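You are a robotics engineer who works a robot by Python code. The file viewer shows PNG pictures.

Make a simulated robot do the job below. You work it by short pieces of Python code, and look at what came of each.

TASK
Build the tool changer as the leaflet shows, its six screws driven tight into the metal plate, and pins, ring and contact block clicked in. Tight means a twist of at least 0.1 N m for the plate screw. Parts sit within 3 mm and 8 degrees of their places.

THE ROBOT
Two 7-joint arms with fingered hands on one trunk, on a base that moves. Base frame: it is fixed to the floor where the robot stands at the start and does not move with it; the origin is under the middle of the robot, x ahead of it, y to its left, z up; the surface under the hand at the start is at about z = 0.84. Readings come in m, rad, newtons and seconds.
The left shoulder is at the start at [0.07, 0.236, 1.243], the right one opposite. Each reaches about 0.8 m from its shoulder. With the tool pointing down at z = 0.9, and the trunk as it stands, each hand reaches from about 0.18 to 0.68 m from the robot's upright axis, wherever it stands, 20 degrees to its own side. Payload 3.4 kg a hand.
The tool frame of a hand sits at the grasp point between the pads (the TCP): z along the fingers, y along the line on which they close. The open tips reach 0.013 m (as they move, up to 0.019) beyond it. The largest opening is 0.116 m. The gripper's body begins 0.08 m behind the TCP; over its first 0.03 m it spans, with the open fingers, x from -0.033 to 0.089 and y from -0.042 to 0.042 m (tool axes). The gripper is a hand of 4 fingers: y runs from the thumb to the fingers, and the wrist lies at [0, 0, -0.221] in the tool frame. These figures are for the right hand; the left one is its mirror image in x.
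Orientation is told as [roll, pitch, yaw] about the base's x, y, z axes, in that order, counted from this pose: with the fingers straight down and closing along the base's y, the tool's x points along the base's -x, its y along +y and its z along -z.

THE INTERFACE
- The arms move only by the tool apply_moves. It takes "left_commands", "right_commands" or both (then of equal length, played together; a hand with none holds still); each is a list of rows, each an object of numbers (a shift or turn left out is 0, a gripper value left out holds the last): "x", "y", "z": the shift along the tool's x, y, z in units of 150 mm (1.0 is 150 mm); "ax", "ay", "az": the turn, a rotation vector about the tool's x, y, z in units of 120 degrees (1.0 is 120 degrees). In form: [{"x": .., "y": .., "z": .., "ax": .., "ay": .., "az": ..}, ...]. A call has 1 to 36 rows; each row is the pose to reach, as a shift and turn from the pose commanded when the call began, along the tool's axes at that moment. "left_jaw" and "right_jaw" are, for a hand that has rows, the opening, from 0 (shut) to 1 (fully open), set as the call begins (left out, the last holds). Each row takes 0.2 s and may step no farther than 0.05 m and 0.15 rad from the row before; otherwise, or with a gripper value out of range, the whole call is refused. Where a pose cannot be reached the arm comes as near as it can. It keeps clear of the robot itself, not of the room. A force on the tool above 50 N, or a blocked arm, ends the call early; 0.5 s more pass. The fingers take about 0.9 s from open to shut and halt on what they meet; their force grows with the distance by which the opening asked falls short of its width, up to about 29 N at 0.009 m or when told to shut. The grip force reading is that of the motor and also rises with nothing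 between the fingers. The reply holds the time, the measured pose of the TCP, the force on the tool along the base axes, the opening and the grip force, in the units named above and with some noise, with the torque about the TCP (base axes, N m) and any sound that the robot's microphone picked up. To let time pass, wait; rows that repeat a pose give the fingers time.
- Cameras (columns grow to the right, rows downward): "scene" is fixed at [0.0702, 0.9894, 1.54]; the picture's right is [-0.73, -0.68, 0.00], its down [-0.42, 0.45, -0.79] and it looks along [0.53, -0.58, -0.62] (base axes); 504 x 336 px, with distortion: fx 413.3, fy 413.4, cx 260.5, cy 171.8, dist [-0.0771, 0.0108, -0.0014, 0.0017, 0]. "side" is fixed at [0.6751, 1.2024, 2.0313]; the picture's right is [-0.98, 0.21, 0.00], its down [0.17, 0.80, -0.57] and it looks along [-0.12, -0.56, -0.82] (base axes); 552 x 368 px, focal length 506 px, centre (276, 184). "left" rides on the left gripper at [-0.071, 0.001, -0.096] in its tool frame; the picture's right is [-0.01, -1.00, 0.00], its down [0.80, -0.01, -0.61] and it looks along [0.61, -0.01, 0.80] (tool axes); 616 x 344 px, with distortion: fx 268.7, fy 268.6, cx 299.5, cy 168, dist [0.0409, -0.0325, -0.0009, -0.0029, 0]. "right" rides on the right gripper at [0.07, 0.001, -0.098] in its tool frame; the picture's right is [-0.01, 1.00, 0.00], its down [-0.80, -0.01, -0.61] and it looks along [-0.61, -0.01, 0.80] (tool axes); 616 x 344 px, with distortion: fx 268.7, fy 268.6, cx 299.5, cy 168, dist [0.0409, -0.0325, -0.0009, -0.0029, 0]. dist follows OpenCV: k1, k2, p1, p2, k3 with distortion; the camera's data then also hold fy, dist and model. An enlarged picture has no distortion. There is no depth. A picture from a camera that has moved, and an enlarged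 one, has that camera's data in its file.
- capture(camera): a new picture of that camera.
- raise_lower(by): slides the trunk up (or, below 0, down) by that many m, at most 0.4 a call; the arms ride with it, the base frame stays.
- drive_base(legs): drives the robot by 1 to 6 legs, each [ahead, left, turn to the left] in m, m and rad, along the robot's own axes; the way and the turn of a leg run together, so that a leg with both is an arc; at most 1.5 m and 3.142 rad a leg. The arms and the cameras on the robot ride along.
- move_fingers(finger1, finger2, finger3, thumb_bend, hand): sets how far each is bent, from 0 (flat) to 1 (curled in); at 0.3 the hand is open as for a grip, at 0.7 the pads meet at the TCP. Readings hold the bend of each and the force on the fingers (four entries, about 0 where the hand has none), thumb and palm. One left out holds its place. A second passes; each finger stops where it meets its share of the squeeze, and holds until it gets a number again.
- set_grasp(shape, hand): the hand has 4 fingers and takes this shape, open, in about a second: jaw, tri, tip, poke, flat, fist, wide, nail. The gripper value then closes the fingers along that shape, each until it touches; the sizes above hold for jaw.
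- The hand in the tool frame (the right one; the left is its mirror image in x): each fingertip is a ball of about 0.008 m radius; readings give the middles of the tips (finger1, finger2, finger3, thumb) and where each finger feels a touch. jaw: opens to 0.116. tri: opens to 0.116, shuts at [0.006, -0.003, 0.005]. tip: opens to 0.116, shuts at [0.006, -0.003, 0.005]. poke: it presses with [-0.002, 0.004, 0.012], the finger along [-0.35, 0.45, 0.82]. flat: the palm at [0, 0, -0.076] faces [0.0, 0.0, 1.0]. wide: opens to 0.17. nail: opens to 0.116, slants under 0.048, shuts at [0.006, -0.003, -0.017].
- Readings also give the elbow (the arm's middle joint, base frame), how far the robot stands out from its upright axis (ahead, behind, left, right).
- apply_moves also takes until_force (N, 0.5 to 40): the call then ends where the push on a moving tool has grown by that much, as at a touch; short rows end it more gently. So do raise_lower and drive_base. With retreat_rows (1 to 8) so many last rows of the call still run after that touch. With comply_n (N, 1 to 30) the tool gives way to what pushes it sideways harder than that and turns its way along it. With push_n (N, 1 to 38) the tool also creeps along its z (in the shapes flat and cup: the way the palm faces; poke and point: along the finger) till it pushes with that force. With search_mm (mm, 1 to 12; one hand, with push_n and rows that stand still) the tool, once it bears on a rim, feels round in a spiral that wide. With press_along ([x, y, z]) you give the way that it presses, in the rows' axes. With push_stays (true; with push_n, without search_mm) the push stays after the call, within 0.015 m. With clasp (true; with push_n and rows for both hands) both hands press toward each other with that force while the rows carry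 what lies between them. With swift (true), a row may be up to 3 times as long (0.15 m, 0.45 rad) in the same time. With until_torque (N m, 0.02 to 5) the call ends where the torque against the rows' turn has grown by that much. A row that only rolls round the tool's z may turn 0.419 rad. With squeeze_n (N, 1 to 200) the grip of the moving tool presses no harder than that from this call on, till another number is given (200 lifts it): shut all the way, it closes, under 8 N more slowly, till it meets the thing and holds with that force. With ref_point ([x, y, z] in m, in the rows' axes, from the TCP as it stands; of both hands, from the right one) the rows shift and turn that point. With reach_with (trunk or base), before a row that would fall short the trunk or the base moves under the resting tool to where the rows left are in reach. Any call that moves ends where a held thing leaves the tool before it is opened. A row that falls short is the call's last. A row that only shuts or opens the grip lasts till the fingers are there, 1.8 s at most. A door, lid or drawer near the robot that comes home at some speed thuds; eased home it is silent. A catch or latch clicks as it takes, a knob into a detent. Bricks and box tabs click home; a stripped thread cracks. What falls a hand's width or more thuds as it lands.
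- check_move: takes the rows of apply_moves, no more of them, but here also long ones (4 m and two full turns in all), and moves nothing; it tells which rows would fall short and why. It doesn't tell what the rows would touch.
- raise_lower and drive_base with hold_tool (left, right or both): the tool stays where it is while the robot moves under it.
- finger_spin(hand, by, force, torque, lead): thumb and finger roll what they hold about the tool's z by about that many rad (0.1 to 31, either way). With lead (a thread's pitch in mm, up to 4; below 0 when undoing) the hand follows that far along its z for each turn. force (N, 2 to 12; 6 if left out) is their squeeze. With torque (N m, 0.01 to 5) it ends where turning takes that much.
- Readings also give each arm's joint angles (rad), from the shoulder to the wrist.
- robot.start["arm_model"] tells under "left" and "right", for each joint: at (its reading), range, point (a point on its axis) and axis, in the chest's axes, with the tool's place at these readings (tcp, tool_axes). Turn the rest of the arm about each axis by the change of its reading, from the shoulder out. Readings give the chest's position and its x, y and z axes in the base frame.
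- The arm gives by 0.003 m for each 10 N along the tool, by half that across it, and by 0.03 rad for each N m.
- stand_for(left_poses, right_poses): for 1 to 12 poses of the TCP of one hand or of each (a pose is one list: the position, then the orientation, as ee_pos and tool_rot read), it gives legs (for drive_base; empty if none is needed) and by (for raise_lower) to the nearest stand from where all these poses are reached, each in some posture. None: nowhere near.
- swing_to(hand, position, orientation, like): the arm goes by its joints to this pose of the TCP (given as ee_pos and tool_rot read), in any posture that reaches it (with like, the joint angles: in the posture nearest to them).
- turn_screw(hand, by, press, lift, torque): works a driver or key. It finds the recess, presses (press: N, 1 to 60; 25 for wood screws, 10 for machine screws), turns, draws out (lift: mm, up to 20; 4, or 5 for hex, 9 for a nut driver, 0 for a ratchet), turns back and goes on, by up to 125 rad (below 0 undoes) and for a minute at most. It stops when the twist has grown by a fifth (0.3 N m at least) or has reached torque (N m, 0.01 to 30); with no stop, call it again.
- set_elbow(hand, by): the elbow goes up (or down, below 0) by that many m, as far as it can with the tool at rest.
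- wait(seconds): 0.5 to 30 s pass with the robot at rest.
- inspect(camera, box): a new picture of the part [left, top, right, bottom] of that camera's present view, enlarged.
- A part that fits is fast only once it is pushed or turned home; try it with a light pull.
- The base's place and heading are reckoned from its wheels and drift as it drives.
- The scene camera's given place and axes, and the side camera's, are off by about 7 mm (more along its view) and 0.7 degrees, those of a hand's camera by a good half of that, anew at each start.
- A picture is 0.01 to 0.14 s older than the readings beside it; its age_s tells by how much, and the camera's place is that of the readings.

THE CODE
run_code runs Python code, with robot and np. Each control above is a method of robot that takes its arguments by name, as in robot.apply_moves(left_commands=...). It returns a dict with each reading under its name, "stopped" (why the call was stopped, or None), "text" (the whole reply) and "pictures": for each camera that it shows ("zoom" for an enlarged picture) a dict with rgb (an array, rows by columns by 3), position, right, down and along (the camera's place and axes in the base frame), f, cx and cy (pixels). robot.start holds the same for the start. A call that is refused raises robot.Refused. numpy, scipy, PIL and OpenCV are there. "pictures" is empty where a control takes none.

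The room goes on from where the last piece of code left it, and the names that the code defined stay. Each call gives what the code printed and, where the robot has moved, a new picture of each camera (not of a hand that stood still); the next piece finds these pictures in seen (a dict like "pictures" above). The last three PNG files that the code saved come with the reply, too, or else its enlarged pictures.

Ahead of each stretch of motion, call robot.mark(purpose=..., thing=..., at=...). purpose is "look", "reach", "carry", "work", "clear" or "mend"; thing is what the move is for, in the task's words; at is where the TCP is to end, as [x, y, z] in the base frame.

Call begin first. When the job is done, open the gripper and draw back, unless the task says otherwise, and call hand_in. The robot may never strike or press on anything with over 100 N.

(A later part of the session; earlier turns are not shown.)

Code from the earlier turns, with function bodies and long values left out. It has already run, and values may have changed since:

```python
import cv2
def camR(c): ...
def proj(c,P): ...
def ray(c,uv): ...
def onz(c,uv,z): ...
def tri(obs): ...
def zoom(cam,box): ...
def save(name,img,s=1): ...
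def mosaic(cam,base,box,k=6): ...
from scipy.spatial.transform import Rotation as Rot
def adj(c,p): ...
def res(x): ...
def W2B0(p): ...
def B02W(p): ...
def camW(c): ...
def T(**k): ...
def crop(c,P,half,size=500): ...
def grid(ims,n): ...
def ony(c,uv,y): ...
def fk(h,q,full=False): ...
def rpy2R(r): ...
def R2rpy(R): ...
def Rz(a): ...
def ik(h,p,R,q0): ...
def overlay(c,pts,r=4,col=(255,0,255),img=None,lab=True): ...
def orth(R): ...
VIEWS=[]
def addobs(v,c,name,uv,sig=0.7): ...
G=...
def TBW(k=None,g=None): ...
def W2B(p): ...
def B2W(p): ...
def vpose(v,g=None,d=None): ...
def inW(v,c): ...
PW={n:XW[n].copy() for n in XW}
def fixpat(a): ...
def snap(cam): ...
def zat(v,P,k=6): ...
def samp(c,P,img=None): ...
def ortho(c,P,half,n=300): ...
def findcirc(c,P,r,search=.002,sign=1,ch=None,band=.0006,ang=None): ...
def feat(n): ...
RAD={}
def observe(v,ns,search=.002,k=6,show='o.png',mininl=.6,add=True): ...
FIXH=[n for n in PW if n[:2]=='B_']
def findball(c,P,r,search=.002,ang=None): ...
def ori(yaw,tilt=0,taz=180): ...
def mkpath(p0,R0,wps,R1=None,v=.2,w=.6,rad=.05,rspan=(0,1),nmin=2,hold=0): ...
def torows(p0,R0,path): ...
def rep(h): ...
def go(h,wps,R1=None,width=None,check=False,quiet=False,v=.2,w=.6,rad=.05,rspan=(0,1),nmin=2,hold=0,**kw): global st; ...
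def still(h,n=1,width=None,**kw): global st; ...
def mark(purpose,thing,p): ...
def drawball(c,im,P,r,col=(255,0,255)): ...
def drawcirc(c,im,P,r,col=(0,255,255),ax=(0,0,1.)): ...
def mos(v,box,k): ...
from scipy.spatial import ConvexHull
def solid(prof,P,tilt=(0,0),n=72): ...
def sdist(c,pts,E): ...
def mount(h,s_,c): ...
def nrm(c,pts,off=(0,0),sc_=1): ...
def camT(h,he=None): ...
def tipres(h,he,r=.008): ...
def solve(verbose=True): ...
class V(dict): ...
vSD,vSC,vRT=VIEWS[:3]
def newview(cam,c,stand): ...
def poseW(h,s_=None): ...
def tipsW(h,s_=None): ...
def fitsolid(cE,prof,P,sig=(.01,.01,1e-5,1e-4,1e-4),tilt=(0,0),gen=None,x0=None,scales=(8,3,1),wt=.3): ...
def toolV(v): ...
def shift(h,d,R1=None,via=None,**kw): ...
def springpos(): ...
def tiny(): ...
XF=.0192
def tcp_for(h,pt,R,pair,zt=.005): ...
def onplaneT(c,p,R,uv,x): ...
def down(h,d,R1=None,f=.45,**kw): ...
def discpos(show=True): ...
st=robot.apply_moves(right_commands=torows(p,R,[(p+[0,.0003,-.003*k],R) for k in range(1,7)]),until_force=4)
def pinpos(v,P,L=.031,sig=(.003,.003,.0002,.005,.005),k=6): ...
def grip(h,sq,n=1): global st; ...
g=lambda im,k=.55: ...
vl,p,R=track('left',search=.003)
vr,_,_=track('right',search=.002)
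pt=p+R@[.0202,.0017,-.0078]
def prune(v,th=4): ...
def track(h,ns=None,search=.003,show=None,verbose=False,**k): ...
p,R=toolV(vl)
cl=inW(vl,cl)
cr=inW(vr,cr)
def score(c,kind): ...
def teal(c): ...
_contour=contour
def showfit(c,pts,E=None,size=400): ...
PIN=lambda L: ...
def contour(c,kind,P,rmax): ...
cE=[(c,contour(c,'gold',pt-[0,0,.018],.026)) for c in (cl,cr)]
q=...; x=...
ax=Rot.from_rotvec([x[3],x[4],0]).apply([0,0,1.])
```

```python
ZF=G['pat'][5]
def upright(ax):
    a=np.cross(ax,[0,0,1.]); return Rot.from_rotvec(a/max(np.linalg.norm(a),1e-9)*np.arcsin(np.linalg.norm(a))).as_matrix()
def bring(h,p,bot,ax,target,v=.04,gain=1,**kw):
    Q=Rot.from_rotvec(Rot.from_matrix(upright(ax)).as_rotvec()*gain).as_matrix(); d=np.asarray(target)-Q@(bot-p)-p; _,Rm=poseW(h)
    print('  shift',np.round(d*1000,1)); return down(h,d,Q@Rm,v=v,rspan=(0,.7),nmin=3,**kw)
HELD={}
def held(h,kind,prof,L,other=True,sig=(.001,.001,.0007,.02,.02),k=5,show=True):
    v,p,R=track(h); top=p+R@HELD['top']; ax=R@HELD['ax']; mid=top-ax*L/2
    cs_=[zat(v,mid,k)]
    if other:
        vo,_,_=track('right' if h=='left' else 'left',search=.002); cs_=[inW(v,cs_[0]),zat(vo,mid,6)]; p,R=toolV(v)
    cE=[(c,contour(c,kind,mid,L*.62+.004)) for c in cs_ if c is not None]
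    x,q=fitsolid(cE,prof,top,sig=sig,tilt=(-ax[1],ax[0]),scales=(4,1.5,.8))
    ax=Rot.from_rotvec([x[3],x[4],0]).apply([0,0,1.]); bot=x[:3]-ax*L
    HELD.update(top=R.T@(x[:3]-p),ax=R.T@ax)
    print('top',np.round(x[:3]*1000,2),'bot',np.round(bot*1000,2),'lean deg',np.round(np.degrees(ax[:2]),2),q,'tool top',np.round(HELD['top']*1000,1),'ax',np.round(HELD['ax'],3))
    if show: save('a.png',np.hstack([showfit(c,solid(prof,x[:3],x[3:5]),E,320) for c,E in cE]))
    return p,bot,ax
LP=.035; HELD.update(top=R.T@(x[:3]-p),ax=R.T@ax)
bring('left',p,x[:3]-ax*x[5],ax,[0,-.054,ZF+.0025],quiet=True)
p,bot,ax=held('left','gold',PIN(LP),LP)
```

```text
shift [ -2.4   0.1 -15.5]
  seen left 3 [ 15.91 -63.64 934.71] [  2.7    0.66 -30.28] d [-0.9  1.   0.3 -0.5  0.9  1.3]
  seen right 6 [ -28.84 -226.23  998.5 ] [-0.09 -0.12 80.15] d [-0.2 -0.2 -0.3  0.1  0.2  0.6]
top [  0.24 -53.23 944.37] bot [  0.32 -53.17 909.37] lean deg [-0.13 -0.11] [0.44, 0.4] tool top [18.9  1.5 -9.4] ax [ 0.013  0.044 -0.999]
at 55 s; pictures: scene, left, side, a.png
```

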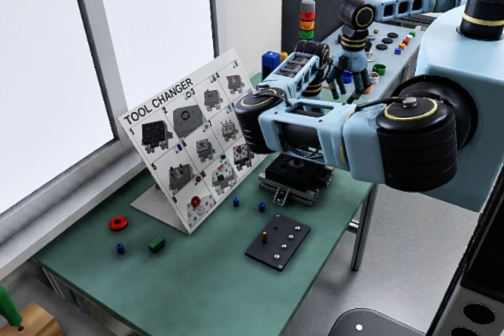

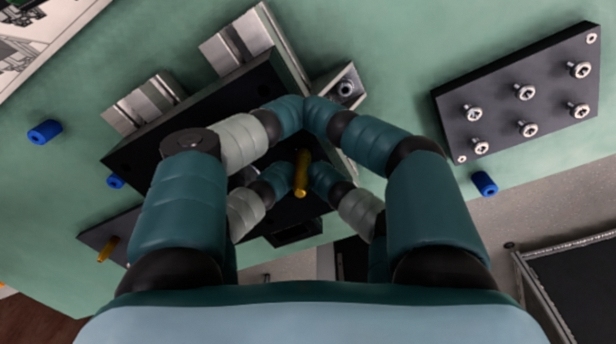

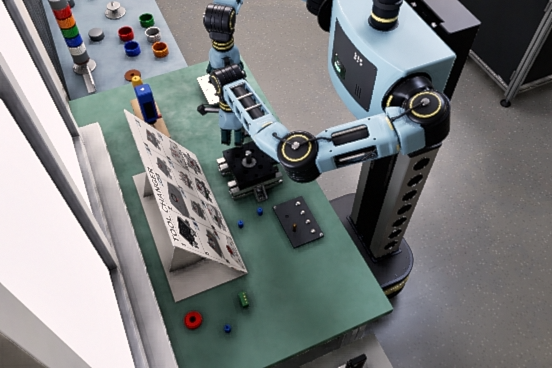

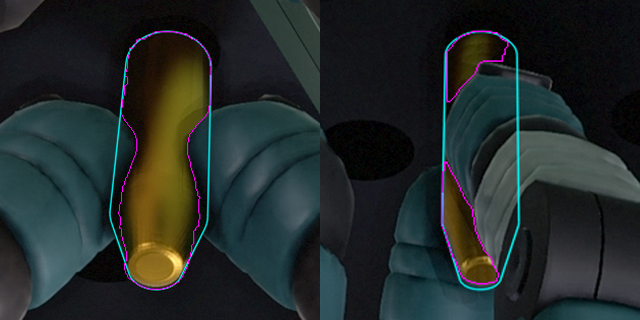

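```python
def feed(h,dxy,depth,F,step=.002,**kw):
    global st
    p,R=poseW(h); n=int(np.ceil(depth/step)); d=np.r_[dxy,0]
    path=[(p+d-[0,0,.0005],R)]+[(p+d-[0,0,depth*k/n],R) for k in range(1,n+1)]
    st=robot.apply_moves(**{h+'_commands':torows(p,R,path)},until_force=F,**kw); rep(h)
mark('work','pin',p-[0,0,.012])
feed('left',[0,-.054]-bot[:2],.013,5)
v,p,R=track('left'); print('bottom',(p+R@HELD['top']-R@HELD['ax']*LP)*1000); tiny()
```

```text
left t 56.7 W [ 15.9 -65.3 930. ] rpy [  2.67   0.78 -30.25] F [-0.6 -0.4  0.7] T [ 0.02 -0.01 -0.01] w 0.0013 ff [0.0, 23.1, 23.5, 0.0, 0.1, 0.1] stop stopped in row 7 (left hand): the force on the tool changed by as much as was asked; the commanded pose now lies on the row's line, as far along as the tool got
   tips [[-18.5, 5.6, 3.4], [19.3, 10.1, 4.9], [18.7, -9.2, 5.1], [-18.4, -3.5, 3.5]] q [1.255, -0.141, -1.539, 1.318, -1.911, 1.609, -0.63] elbow [-0.05  0.22  1.16] chest z 1.2446
   > left_touch: [-, [0.0187, 0.0056, 0.0039], [0.0176, -0.0039, 0.0052], -]
   > left joints allow a turn about the tool's z of: [2.269, -3.84]
   > stopped in row 7 (left hand): the force on the tool changed by as much as was asked; the commanded pose now lies on the row's line, as far along as the tool got
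  seen left 3 [ 15.86 -64.53 929.56] [  2.65   0.75 -30.28] d [-0.2  0.7 -0.5 -0.5 -0.3 -0.6]
bottom [  0.2434 -54.0751 904.237 ]
at 57 s; pictures: scene, left, side, t.png
```

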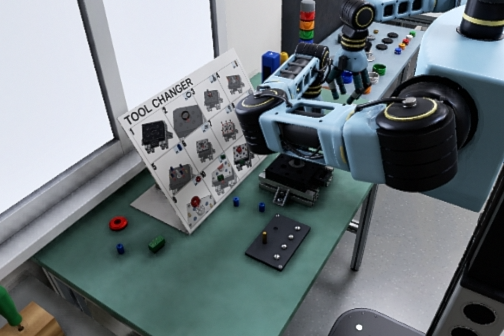

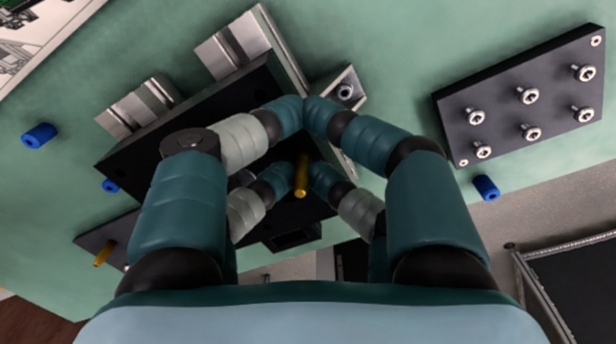

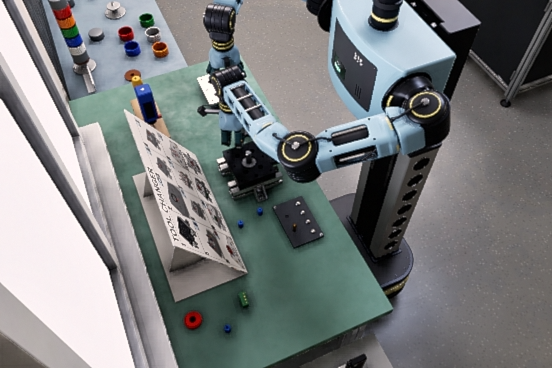

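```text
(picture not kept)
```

```python
feed('left',[0,0],.013,22,step=.0015)
p,bot,ax=held('left','gold',PIN(LP),LP,sig=(.001,.001,.002,.02,.02))
```

```text
left t 59.0 W [ 15.6 -64.  922.3] rpy [  2.59   1.02 -30.24] F [-0.9 -0.4 13.6] T [0.11 0.22 0.01] w 0.0017 ff [0.0, 26.0, 26.6, 0.0, 0.0, 0.0] stop None
   tips [[-18.5, 5.6, 3.4], [19.3, 10.1, 4.9], [19.6, -9.7, 3.7], [-18.4, -3.5, 3.5]] q [1.244, -0.148, -1.55, 1.293, -1.915, 1.595, -0.642] elbow [-0.05  0.23  1.16] chest z 1.2453
   > left_touch: [-, [0.0185, 0.0062, 0.0042], [0.0181, -0.0042, 0.0053], -]
   > left joints allow a turn about the tool's z of: [2.269, -3.84]
   > heard: snap
  seen left 4 [ 15.84 -64.45 921.97] [  2.61   0.99 -30.19] d [ 0.4 -0.3 -0.3  0.2 -0.5  0.7]
  seen right 5 [ -29.74 -225.35  998.41] [-0.23 -0.13 80.18] d [ 0.3 -0.1  0.4  1.2 -0.2 -0.5]
top [ -0.08 -53.71 932.56] bot [  0.31 -53.94 897.56] lean deg [-0.64  0.38] [0.14, 0.32] tool top [ 19.4   1.7 -10.2] ax [ 0.03   0.046 -0.998]
at 59 s; pictures: scene, left, side, a.png
```

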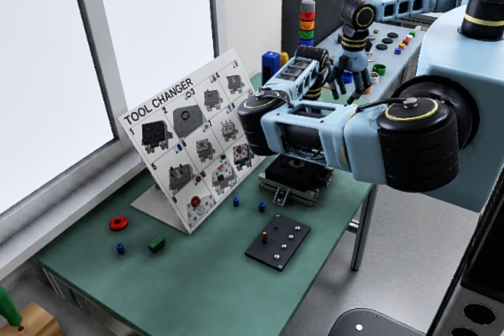

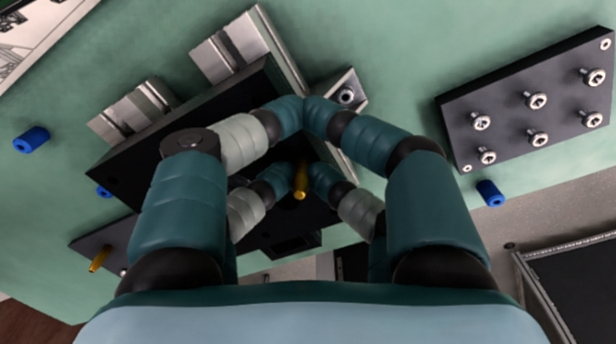

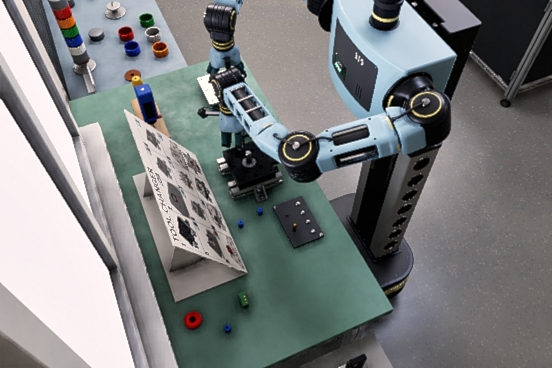

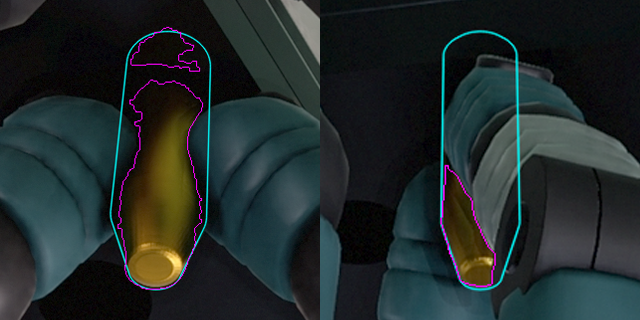

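```python
shift('left',[0,0,.0065],v=.02,hold=2)
v,p,R=track('left'); tiny()
```

```text
left t 60.1 W [ 15.6 -65.  924.2] rpy [  2.78   0.87 -30.25] F [-1.6  0.3  0.8] T [-0.02  0.04  0.02] w 0.0017 ff [0.1, 24.2, 24.8, 0.0, 0.0, 0.0] stop None
   tips [[-18.5, 5.6, 3.4], [18.6, 11.0, 5.0], [19.6, -9.7, 3.7], [-18.4, -3.5, 3.5]] q [1.248, -0.145, -1.55, 1.304, -1.915, 1.597, -0.635] elbow [-0.05  0.22  1.16] chest z 1.2453
   > left_mean force: [-1.79, 0.73, 0.7]
   > left_touch: [-, [0.0191, 0.0063, 0.0045], [0.0177, -0.004, 0.0066], -]
   > right_mean force: [0.08, 0.31, 0.41]
   > left joints allow a turn about the tool's z of: [2.269, -3.84]
  seen left 5 [ 16.02 -64.72 923.11] [  2.72   0.84 -30.24] d [ 0.3  0.4 -1.1 -1.1 -0.2  0.1]
at 60 s; pictures: scene, side, t.png
```

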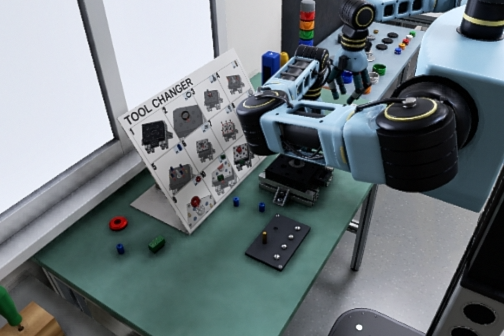

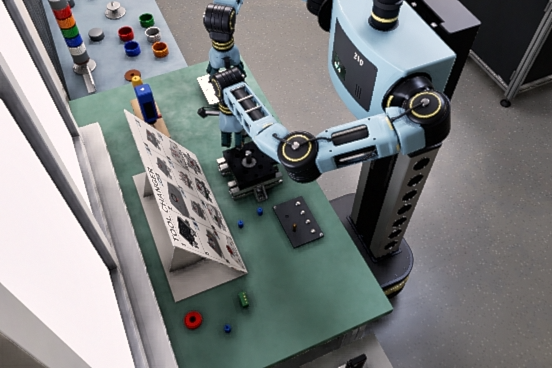

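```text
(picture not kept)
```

```python
shift('left',[0,0,.002],v=.02,hold=2)
v,p,R=track('left'); tiny()
```

```text
left t 61.0 W [ 15.9 -65.7 925.3] rpy [  2.64   0.72 -30.31] F [-2.6 -0.6 -3.6] T [-0.03 -0.04  0.02] w 0.0017 ff [0.0, 22.4, 24.2, 0.0, 0.1, 0.0] stop None
   tips [[-18.5, 5.6, 3.4], [18.6, 11.0, 5.0], [19.5, -9.4, 5.0], [-18.4, -3.5, 3.5]] q [1.248, -0.141, -1.55, 1.307, -1.915, 1.595, -0.635] elbow [-0.05  0.22  1.16] chest z 1.2453
   > left_mean force: [-2.68, -0.42, -3.36]
   > left_touch: [-, [0.0191, 0.006, 0.0043], [0.018, -0.0035, 0.0042], -]
   > right_mean force: [0.26, -0.07, 0.22]
   > left joints allow a turn about the tool's z of: [2.269, -3.84]
  seen left 4 [ 16.63 -64.8  923.83] [  2.63   0.71 -30.25] d [ 0.4  1.  -1.5 -0.2 -0.2  1. ]
at 61 s; pictures: scene, side, t.png
```

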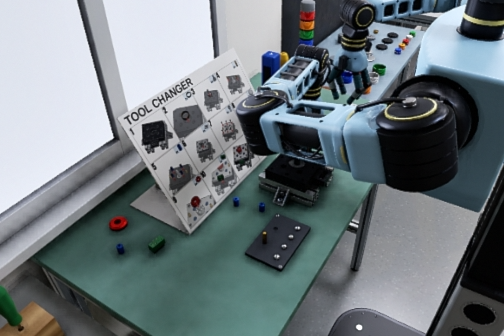

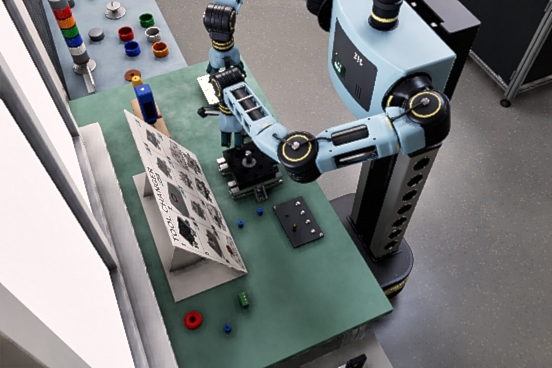

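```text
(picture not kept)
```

```python
mark('clear','pin',[.016,-.064,.985])
still('left',1,width=.023)
p,R=poseW('left'); R1=ori(30); tgt=PW['pin2']-R1@[XF,.0007,.025]
mark('reach','pin',tgt-[0,0,.0335])
wp=[p+[0,0,.062],tgt+[0,-.02,.08],tgt]
go('left',wp,R1,rad=.04,rspan=(.15,.85),quiet=True)
RAD['pin1']=RAD['pin2']=.00275
vl,p,R=track('left',['U_FR','U_NL','b1','b2','B_sNL'],mininl=.5)
x=pinpos(vl,PW['pin2'])
c=zat(vl,PW['pin2'],6); f=findcirc(c,x[:3],.0027,.002,-1); print(f['inl'],R.T@(f['P']-p)*1000)
```

```text
left t 63.0 W [ 15.9 -65.5 925.4] rpy [  2.69   0.76 -30.32] F [ 0.3 -0.2  0.6] T [ 0.01  0.01 -0.02] w 0.0249 ff [0.0, 0.0, 0.0, 0.0, 0.0, 0.0] stop None
   tips [[-19.4, 18.9, 4.9], [19.5, 19.7, 4.3], [19.2, -19.7, 4.4], [-19.2, -20.2, 3.5]] q [1.248, -0.143, -1.55, 1.307, -1.915, 1.597, -0.634] elbow [-0.05  0.22  1.16] chest z 1.2448
   > left_mean force: [0.06, -0.58, -0.88]
   > right_mean force: [-0.19, 0.11, -0.12]
   > left joints allow a turn about the tool's z of: [2.269, -3.84]
  seen left 4 [-21.94 233.08 905.29] [ 0.02 -0.22 30.24] d [ 0.5 -0.7  0.1  0.7 -1.1 -0.3]
pin [-38.3 223.2 879.2   7.3  -9.7] [0.79] tool [19.2 -0.3 26. ]
0.7083333333333334 [19.0769 -0.2644 25.9687]
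at 67 s; pictures: scene, left, side, a.png
```

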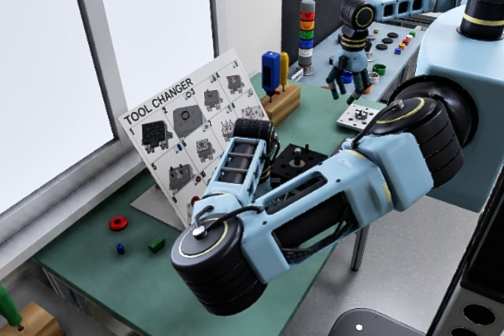

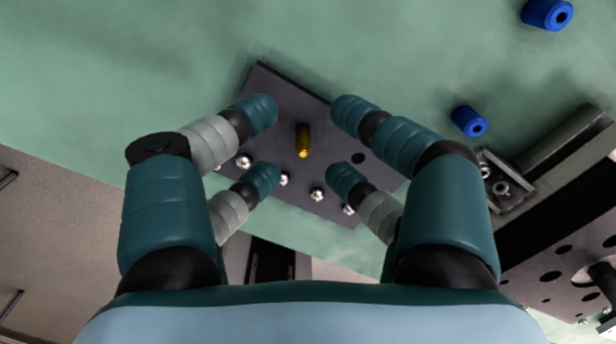

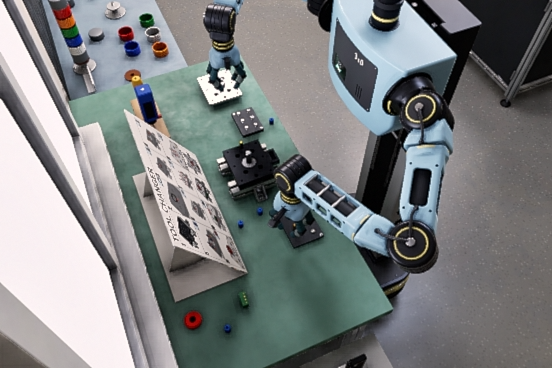

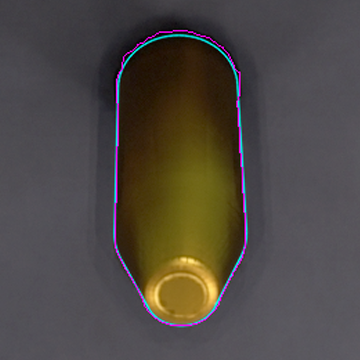

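```python
def toolpos(h,P,r,sign,ch=None,search=.003):
    """top circle of a standing part, in the tool frame"""
    v=snap(h); p,R=toolV(v); c=zat(v,P,6); f=findcirc(c,P,r,search,sign,ch=ch); t=R.T@(f['P']-p); print('  part in tool',np.round(t*1000,1),'r %.2f inl %.2f'%(f['r']*1000,f['inl'])); return t,R
want=np.array([XF,.0008,-.0085])
down('left',f['P']-(p+R@want),v=.08,quiet=True)
t,R=toolpos('left',PW['pin2'],.0027,-1)
e=t-want
if np.hypot(e[0],e[1])>.0009:
    shift('left',R@[e[0],e[1],0],quiet=True); t,R=toolpos('left',PW['pin2'],.0027,-1)
grip('left',24)
t,R=toolpos('left',PW['pin2'],.0027,-1,search=.004)
vl,p,R=track('left',['U_FR','U_NL','b1','b2'],mininl=.5);x=pinpos(vl,p+R@t,sig=(.002,.002,.0002,.05,.01))
```

```text
part in tool [18.   0.3 -8.8] r 2.58 inl 0.72
  part in tool [19.9  0.9 -9.1] r 2.60 inl 0.76
left t 70.3 W [-19.5 234.  869.9] rpy [-0.14 -0.21 30.31] F [-0.6  0.1 -0.2] T [ 0.03 -0.01  0.03] w 0.0027 ff [0.1, 20.6, 21.0, 0.0, 0.0, 0.1] stop None
   tips [[-19.5, 3.5, 4.3], [19.1, 9.5, 3.3], [19.0, -8.5, 4.2], [-19.3, -5.6, 3.1]] q [0.927, 0.972, -1.421, 2.162, -2.089, 1.45, 0.164] elbow [-0.15  0.51  1.14] chest z 1.2461
   > left_mean force: [0.05, 0.11, 0.15]
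   > left_touch: [-, [0.0194, 0.0057, 0.0035], [0.0192, -0.0046, 0.0045], -]
   > right_mean force: [-0.18, -0.07, 0.02]
   > left joints allow a turn about the tool's z of: [3.316, -3.491]
  part in tool [21.8  0.1 -9.3] r 2.59 inl 0.76
  seen left 1 [-20.19 233.56 870.42] [-0.16 -0.21 30.28] d [-0.5 -0.4  0.5 -0.4 -0.2 -0.6]
pin [-37.5 222.7 879.7  62.5 -10.9] [0.27] tool [20.4 -0.7 -9.3]
at 70 s; pictures: scene, left, side, a.png
```

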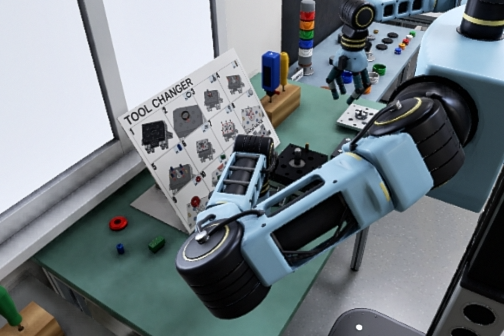

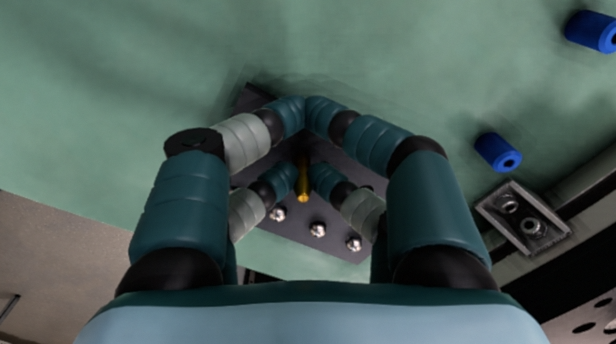

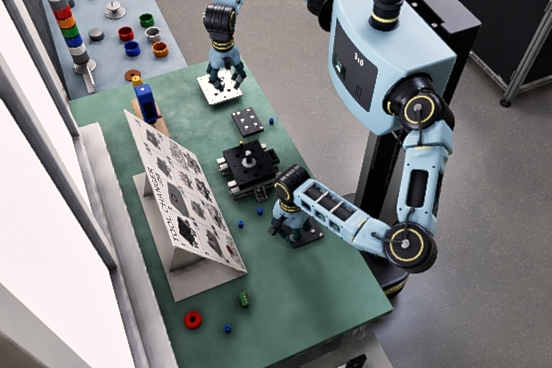

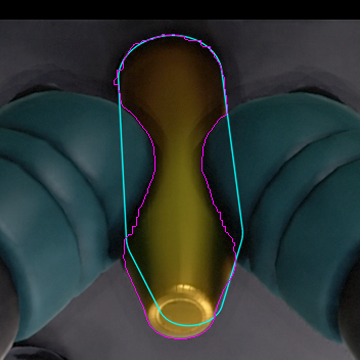

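```python
p,R=poseW('left'); R1=ori(30); tgt=np.array([0,.054,ZF+.016])-R1@[XF,0,.026]
wp=[p+[0,0,.095],tgt+[0,.0,.018],tgt]
mark('carry','pin',tgt-[0,0,.026])
go('left',wp,R1,v=.16,rad=.03,quiet=True)
HELD.update(top=np.array([.0215,0,-.0092]),ax=np.array([.04,0,-1]))
p,bot,ax=held('left','gold',PIN(LP),LP,sig=(.002,.002,.0005,.06,.06))
```

```text
seen left 5 [ 17.91  62.65 949.06] [ 0.05  0.06 29.89] d [ 0.1 -0.2  0.4  0.   0.9  0.6]
  seen right 11 [ -28.82 -225.9   998.47] [-0.1  -0.12 80.22] d [ 0.4  0.  -0.1  0.3 -0.6 -0.9]
top [ -1.55  51.42 958.58] bot [ -1.7   52.12 923.59] lean deg [ 0.24 -1.15] [0.38, 0.05] tool top [22.5 -0.  -9.5] ax [ 0.007 -0.018 -1.   ]
at 73 s; pictures: scene, left, side, a.png
```

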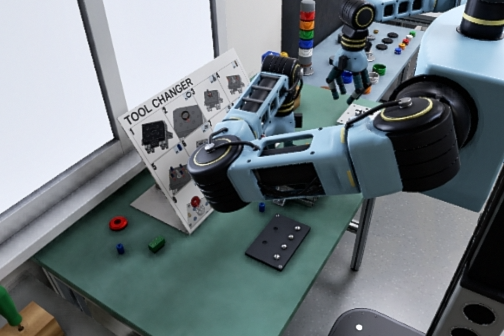

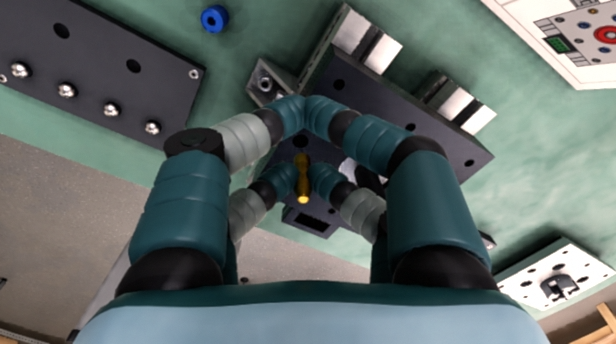

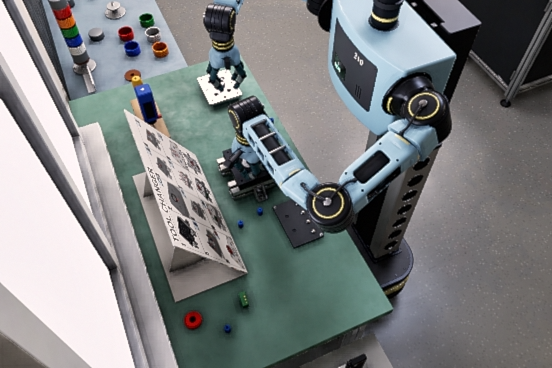

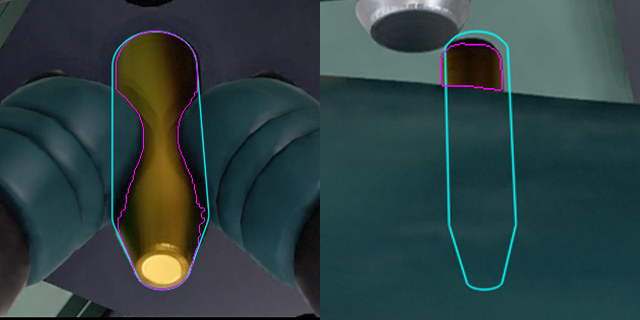

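```python
vl,vr=VIEWS[-2],VIEWS[-1]
top=bot+ax*LP; ims=[]
for v in (vl,vr,vSD):
    c=zat(v,bot+ax*.012,6); cc=crop(c,bot+ax*.012,.024,480); im=g(cc['rgb'],.6)
    q=proj(cc,solid(PIN(LP),top,(-ax[1],ax[0]))); cv2.polylines(im,[np.round(q[ConvexHull(q).vertices]*16).astype(np.int32)],True,(0,255,255),1,cv2.LINE_AA,4); ims.append(im)
save('a.png',np.hstack(ims))
```

```text
at 73 s; pictures: a.png
```

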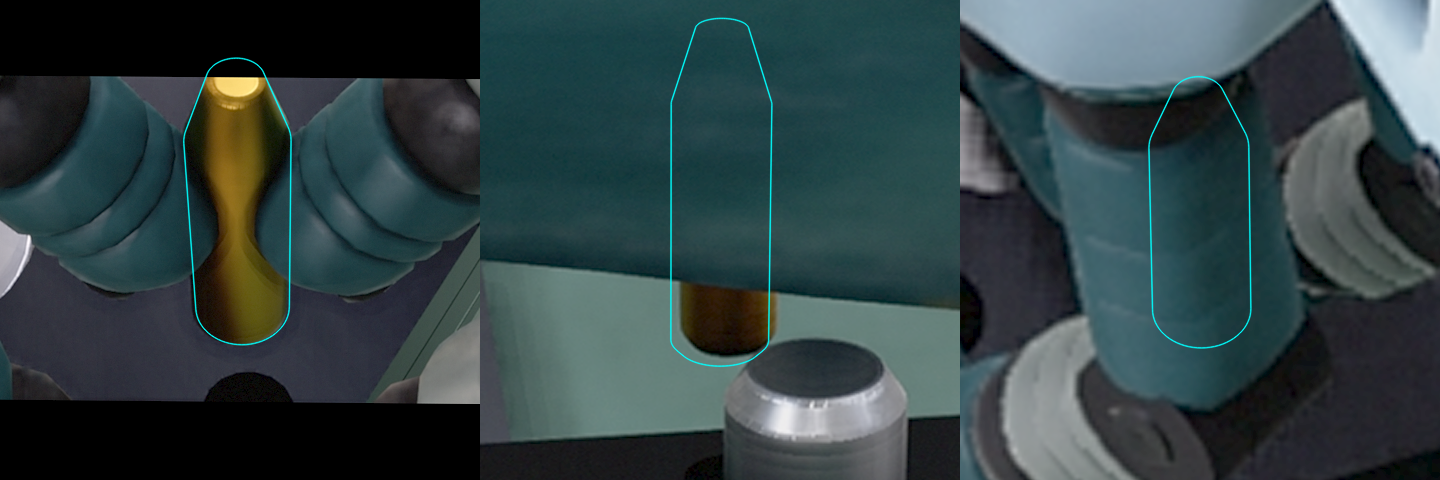

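```python
dr=vpose(vl)[0]-bot; dr/=np.linalg.norm(dr); bot=bot+dr*.0013; print(bot)
p,R=toolV(vl); HELD['top']=R.T@(bot+ax*LP-p)
bring('left',p,bot,ax,[0,.054,ZF+.0025])
def held2(h,kind,prof,L,sig,k=5,others=(),wt=.3):
    v,p,R=track(h); vs=[v]
    for o in others: vs.append(track(o,search=.002)[0] if o in('left','right') else snap(o))
    p,R=toolV(v); top=p+R@HELD['top']; ax=R@HELD['ax']; mid=top-ax*L/2
    cs_=[zat(u,mid,k if u is v else 6) for u in vs]
    cE=[(c,contour(c,kind,mid,L*.62+.004)) for c in cs_[:1]]
    x,q=fitsolid(cE,prof,top,sig=sig,tilt=(-ax[1],ax[0]),scales=(4,1.5,.8),wt=wt)
    ax=Rot.from_rotvec([x[3],x[4],0]).apply([0,0,1.]); bot=x[:3]-ax*L
    HELD.update(top=R.T@(x[:3]-p),ax=R.T@ax)
    print('top',np.round(x[:3]*1000,2),'bot',np.round(bot*1000,2),'lean deg',np.round(np.degrees(ax[:2]),2),q,'tool top',np.round(HELD['top']*1000,1),'ax',np.round(HELD['ax'],3))
    ims=[]
    for c in cs_:
        cc=crop(c,mid,L*.7,350); im=g(cc['rgb'],.6); q=proj(cc,solid(prof,x[:3],x[3:5])); cv2.polylines(im,[np.round(q[ConvexHull(q).vertices]*16).astype(np.int32)],True,(0,255,255),1,cv2.LINE_AA,4); ims.append(im)
    save('a.png',np.hstack(ims)); return p,bot,ax
p,bot,ax=held2('left','gold',PIN(LP),LP,(.001,.001,.00002,.02,.02),others=['right'])
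```

```text
[-0.0011  0.0525  0.9247]
  shift [  1.    2.  -14.9]
left t 74.0 W [ 17.2  64.9 933.2] rpy [-0.98  0.5  29.83] F [ 0.1 -0.1 -0.7] T [0.03 0.   0.  ] w 0.0027 ff [0.0, 20.1, 20.3, 0.0, 0.0, 0.0] stop None
   tips [[-19.5, 3.5, 4.3], [18.9, 9.2, 4.0], [19.0, -8.5, 4.2], [-19.3, -5.6, 3.1]] q [1.129, 0.374, -1.407, 1.831, -1.967, 1.648, 0.37] elbow [-0.06  0.37  1.14] chest z 1.2457
   > left_touch: [-, [0.0203, 0.005, 0.0041], [0.0194, -0.0046, 0.0035], -]
   > left joints allow a turn about the tool's z of: [3.316, -2.793]
  seen left 3 [ 17.33  65.36 932.81] [-0.94  0.51 29.87] d [ 0.1  0.5 -0.4  0.3  0.6  0.7]
  seen right 10 [ -28.86 -226.45  998.46] [-0.11 -0.11 80.18] d [-0.4  0.6  0.1  1.1  0.3  0.2]
top [ -1.45  54.72 943.56] bot [ -1.55  54.53 908.56] lean deg [0.16 0.31] [0.35] tool top [ 21.7  -0.  -10.6] ax [ 0.004 -0.013 -1.   ]
at 74 s; pictures: scene, left, side, a.png
```

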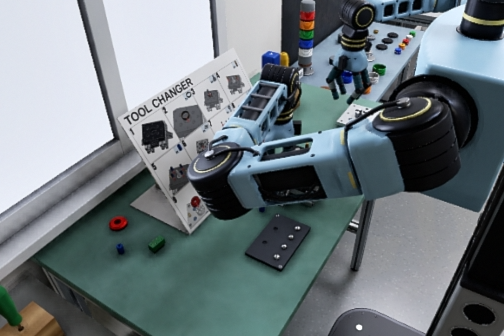

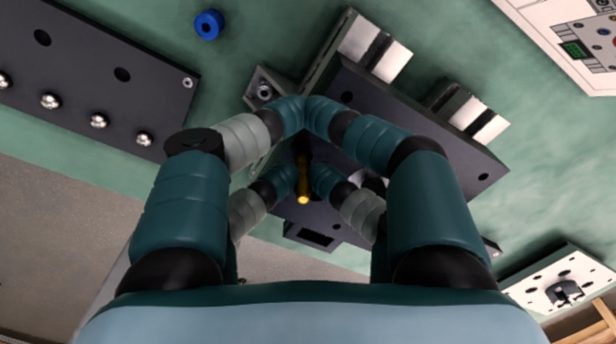

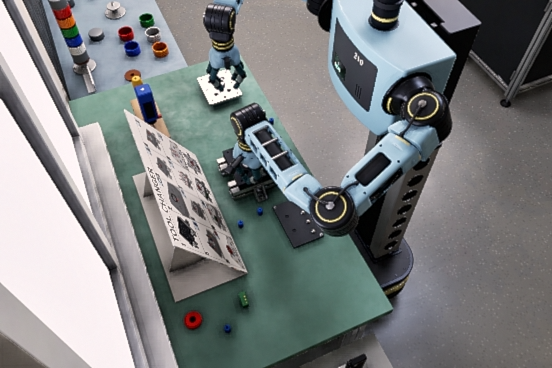

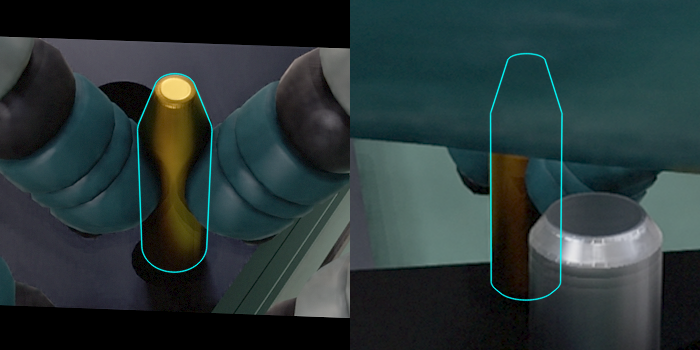

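```python
def botnow(h,L):
    v,p,R=track(h); b=p+R@HELD['top']-R@HELD['ax']*L; print('  bottom',np.round(b*1000,2)); return p,b
shift('left',np.r_[[0,.054]-bot[:2],0],quiet=True)
p,bot=botnow('left',LP)
mark('work','pin',p-[0,0,.011])
if np.linalg.norm(bot[:2]-[0,.054])<.001:
    feed('left',[0,.054]-bot[:2],.008,5); p,bot=botnow('left',LP)
tiny()
```

```text
seen left 3 [ 17.86  65.03 933.19] [-0.97  0.51 29.86] d [ 0.2  0.3 -0.5  0.4  0.6  0.5]
  bottom [ -0.99  54.2  908.94]
at 75 s; pictures: scene, side, t.png
```

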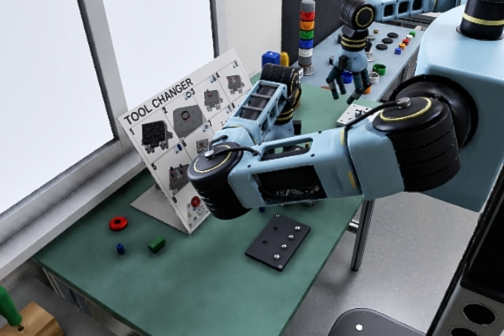

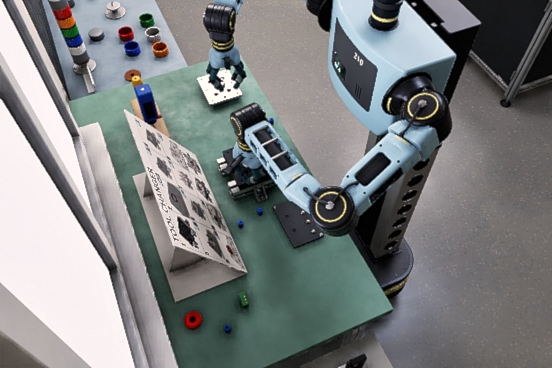

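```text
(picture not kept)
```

```python
feed('left',[0,.054]-bot[:2],.008,5); p,bot=botnow('left',LP); tiny()
```

```text
left t 76.5 W [ 20.7  63.  928.8] rpy [-0.93  0.68 29.86] F [-1.1  1.1  1. ] T [ 0.02  0.09 -0.03] w 0.0022 ff [0.0, 21.3, 18.7, 0.0, 0.0, 0.0] stop stopped in row 5 (left hand): the force on the tool changed by as much as was asked; the commanded pose now lies on the row's line, as far along as the tool got
   tips [[-19.5, 3.5, 4.3], [18.9, 9.2, 4.0], [19.0, -8.5, 4.2], [-19.3, -5.6, 3.1]] q [1.127, 0.367, -1.412, 1.808, -1.972, 1.637, 0.354] elbow [-0.06  0.36  1.13] chest z 1.2458
   > left_touch: [-, [0.0203, 0.0052, 0.0049], [0.0206, -0.0056, 0.003], -]
   > left joints allow a turn about the tool's z of: [3.316, -2.793]
   > stopped in row 5 (left hand): the force on the tool changed by as much as was asked; the commanded pose now lies on the row's line, as far along as the tool got
  seen left 2 [ 20.29  64.4  928.27] [-0.91  0.66 29.83] d [-0.6  1.3 -0.5  0.5 -0.  -0.7]
  bottom [  1.36  53.57 904.08]
at 76 s; pictures: scene, left, side, t.png
```

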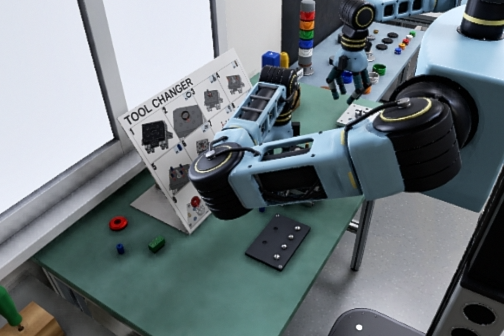

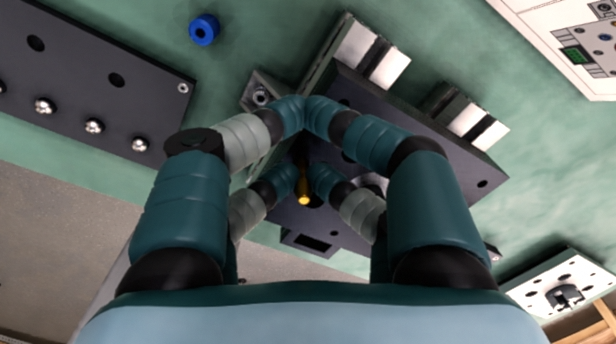

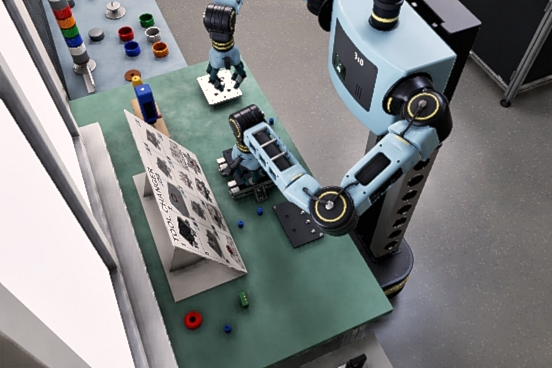

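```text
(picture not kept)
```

```python
feed('left',[-.0008,.0004],.0125,22,step=.0015)
p,bot,ax=held2('left','gold',PIN(LP),LP,(.001,.001,.0005,.02,.02),others=['right'])
```

```text
left t 78.8 W [ 19.9  64.1 919.5] rpy [-1.15  0.84 29.96] F [ 3.1  0.1 13.1] T [-0.11  0.23  0.04] w 0.0027 ff [0.0, 23.8, 24.0, 0.0, 0.0, 0.0] stop None
   tips [[-19.5, 3.5, 4.3], [18.3, 9.3, 2.7], [19.0, -8.5, 4.2], [-19.3, -5.6, 3.1]] q [1.114, 0.374, -1.421, 1.806, -1.984, 1.618, 0.351] elbow [-0.06  0.37  1.13] chest z 1.2459
   > left_touch: [-, [0.0196, 0.0037, 0.0043], [0.0201, -0.0049, 0.004], -]
   > left joints allow a turn about the tool's z of: [3.316, -2.967]
   > heard: snap
  seen left 4 [ 19.21  65.18 920.31] [-1.15  0.85 29.95] d [-0.9  0.9  0.8 -0.2  0.2 -0.3]
  seen right 10 [ -29.24 -226.18  998.38] [-0.13 -0.15 80.21] d [-0.9 -0.3  0.1  0.4  0.   0.9]
top [ -1.37  53.07 931.86] bot [ -1.61  52.58 896.86] lean deg [0.39 0.8 ] [0.22] tool top [ 24.   -0.4 -11.2] ax [ 0.002 -0.011 -1.   ]
at 79 s; pictures: scene, left, side, a.png
```

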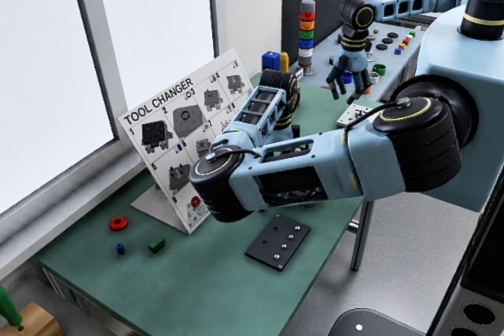

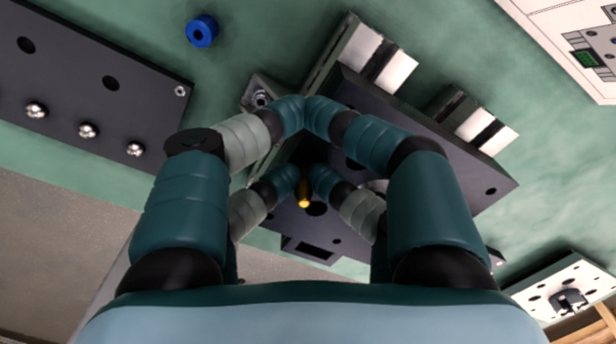

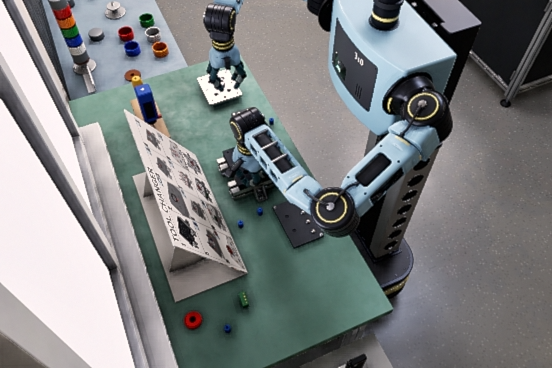

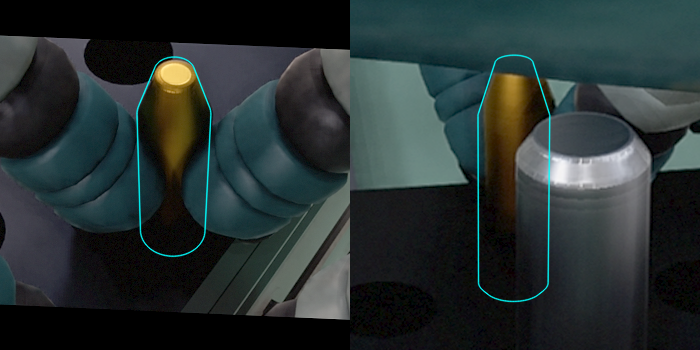

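```python
shift('left',[0,0,.0082],v=.02,hold=2)
v,p,R=track('left'); tiny()
```

```text
left t 80.0 W [ 18.7  63.9 922.6] rpy [-0.85  0.44 29.87] F [ 2.7 -0.7 -4.1] T [ 0.04 -0.15  0.03] w 0.0029 ff [0.1, 19.4, 20.8, 0.0, 0.1, 0.1] stop None
   tips [[-19.5, 3.5, 4.3], [19.3, 9.4, 3.7], [19.0, -8.5, 4.2], [-19.3, -5.6, 3.1]] q [1.119, 0.37, -1.422, 1.817, -1.986, 1.627, 0.365] elbow [-0.06  0.37  1.13] chest z 1.2462
   > left_mean force: [1.71, 1.68, -3.55]
   > left_touch: [-, [0.0203, 0.0042, 0.0044], [0.0202, -0.0052, 0.0034], -]
   > right_mean force: [0.12, 0.26, -0.14]
   > left joints allow a turn about the tool's z of: [3.316, -2.967]
  seen left 3 [ 18.69  64.67 922.3 ] [-0.87  0.41 29.85] d [-0.1  0.7 -0.3 -0.  -0.6 -0.5]
at 80 s; pictures: scene, side, t.png
```

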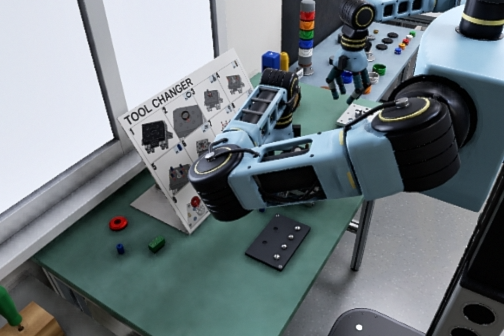

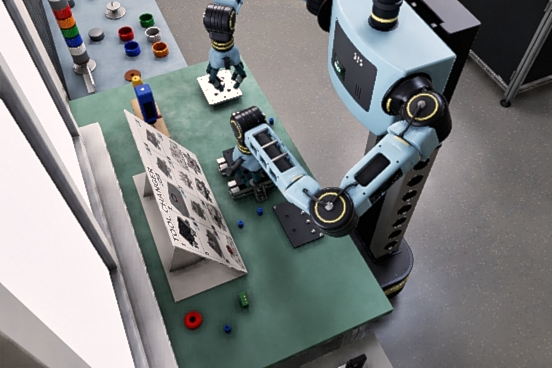

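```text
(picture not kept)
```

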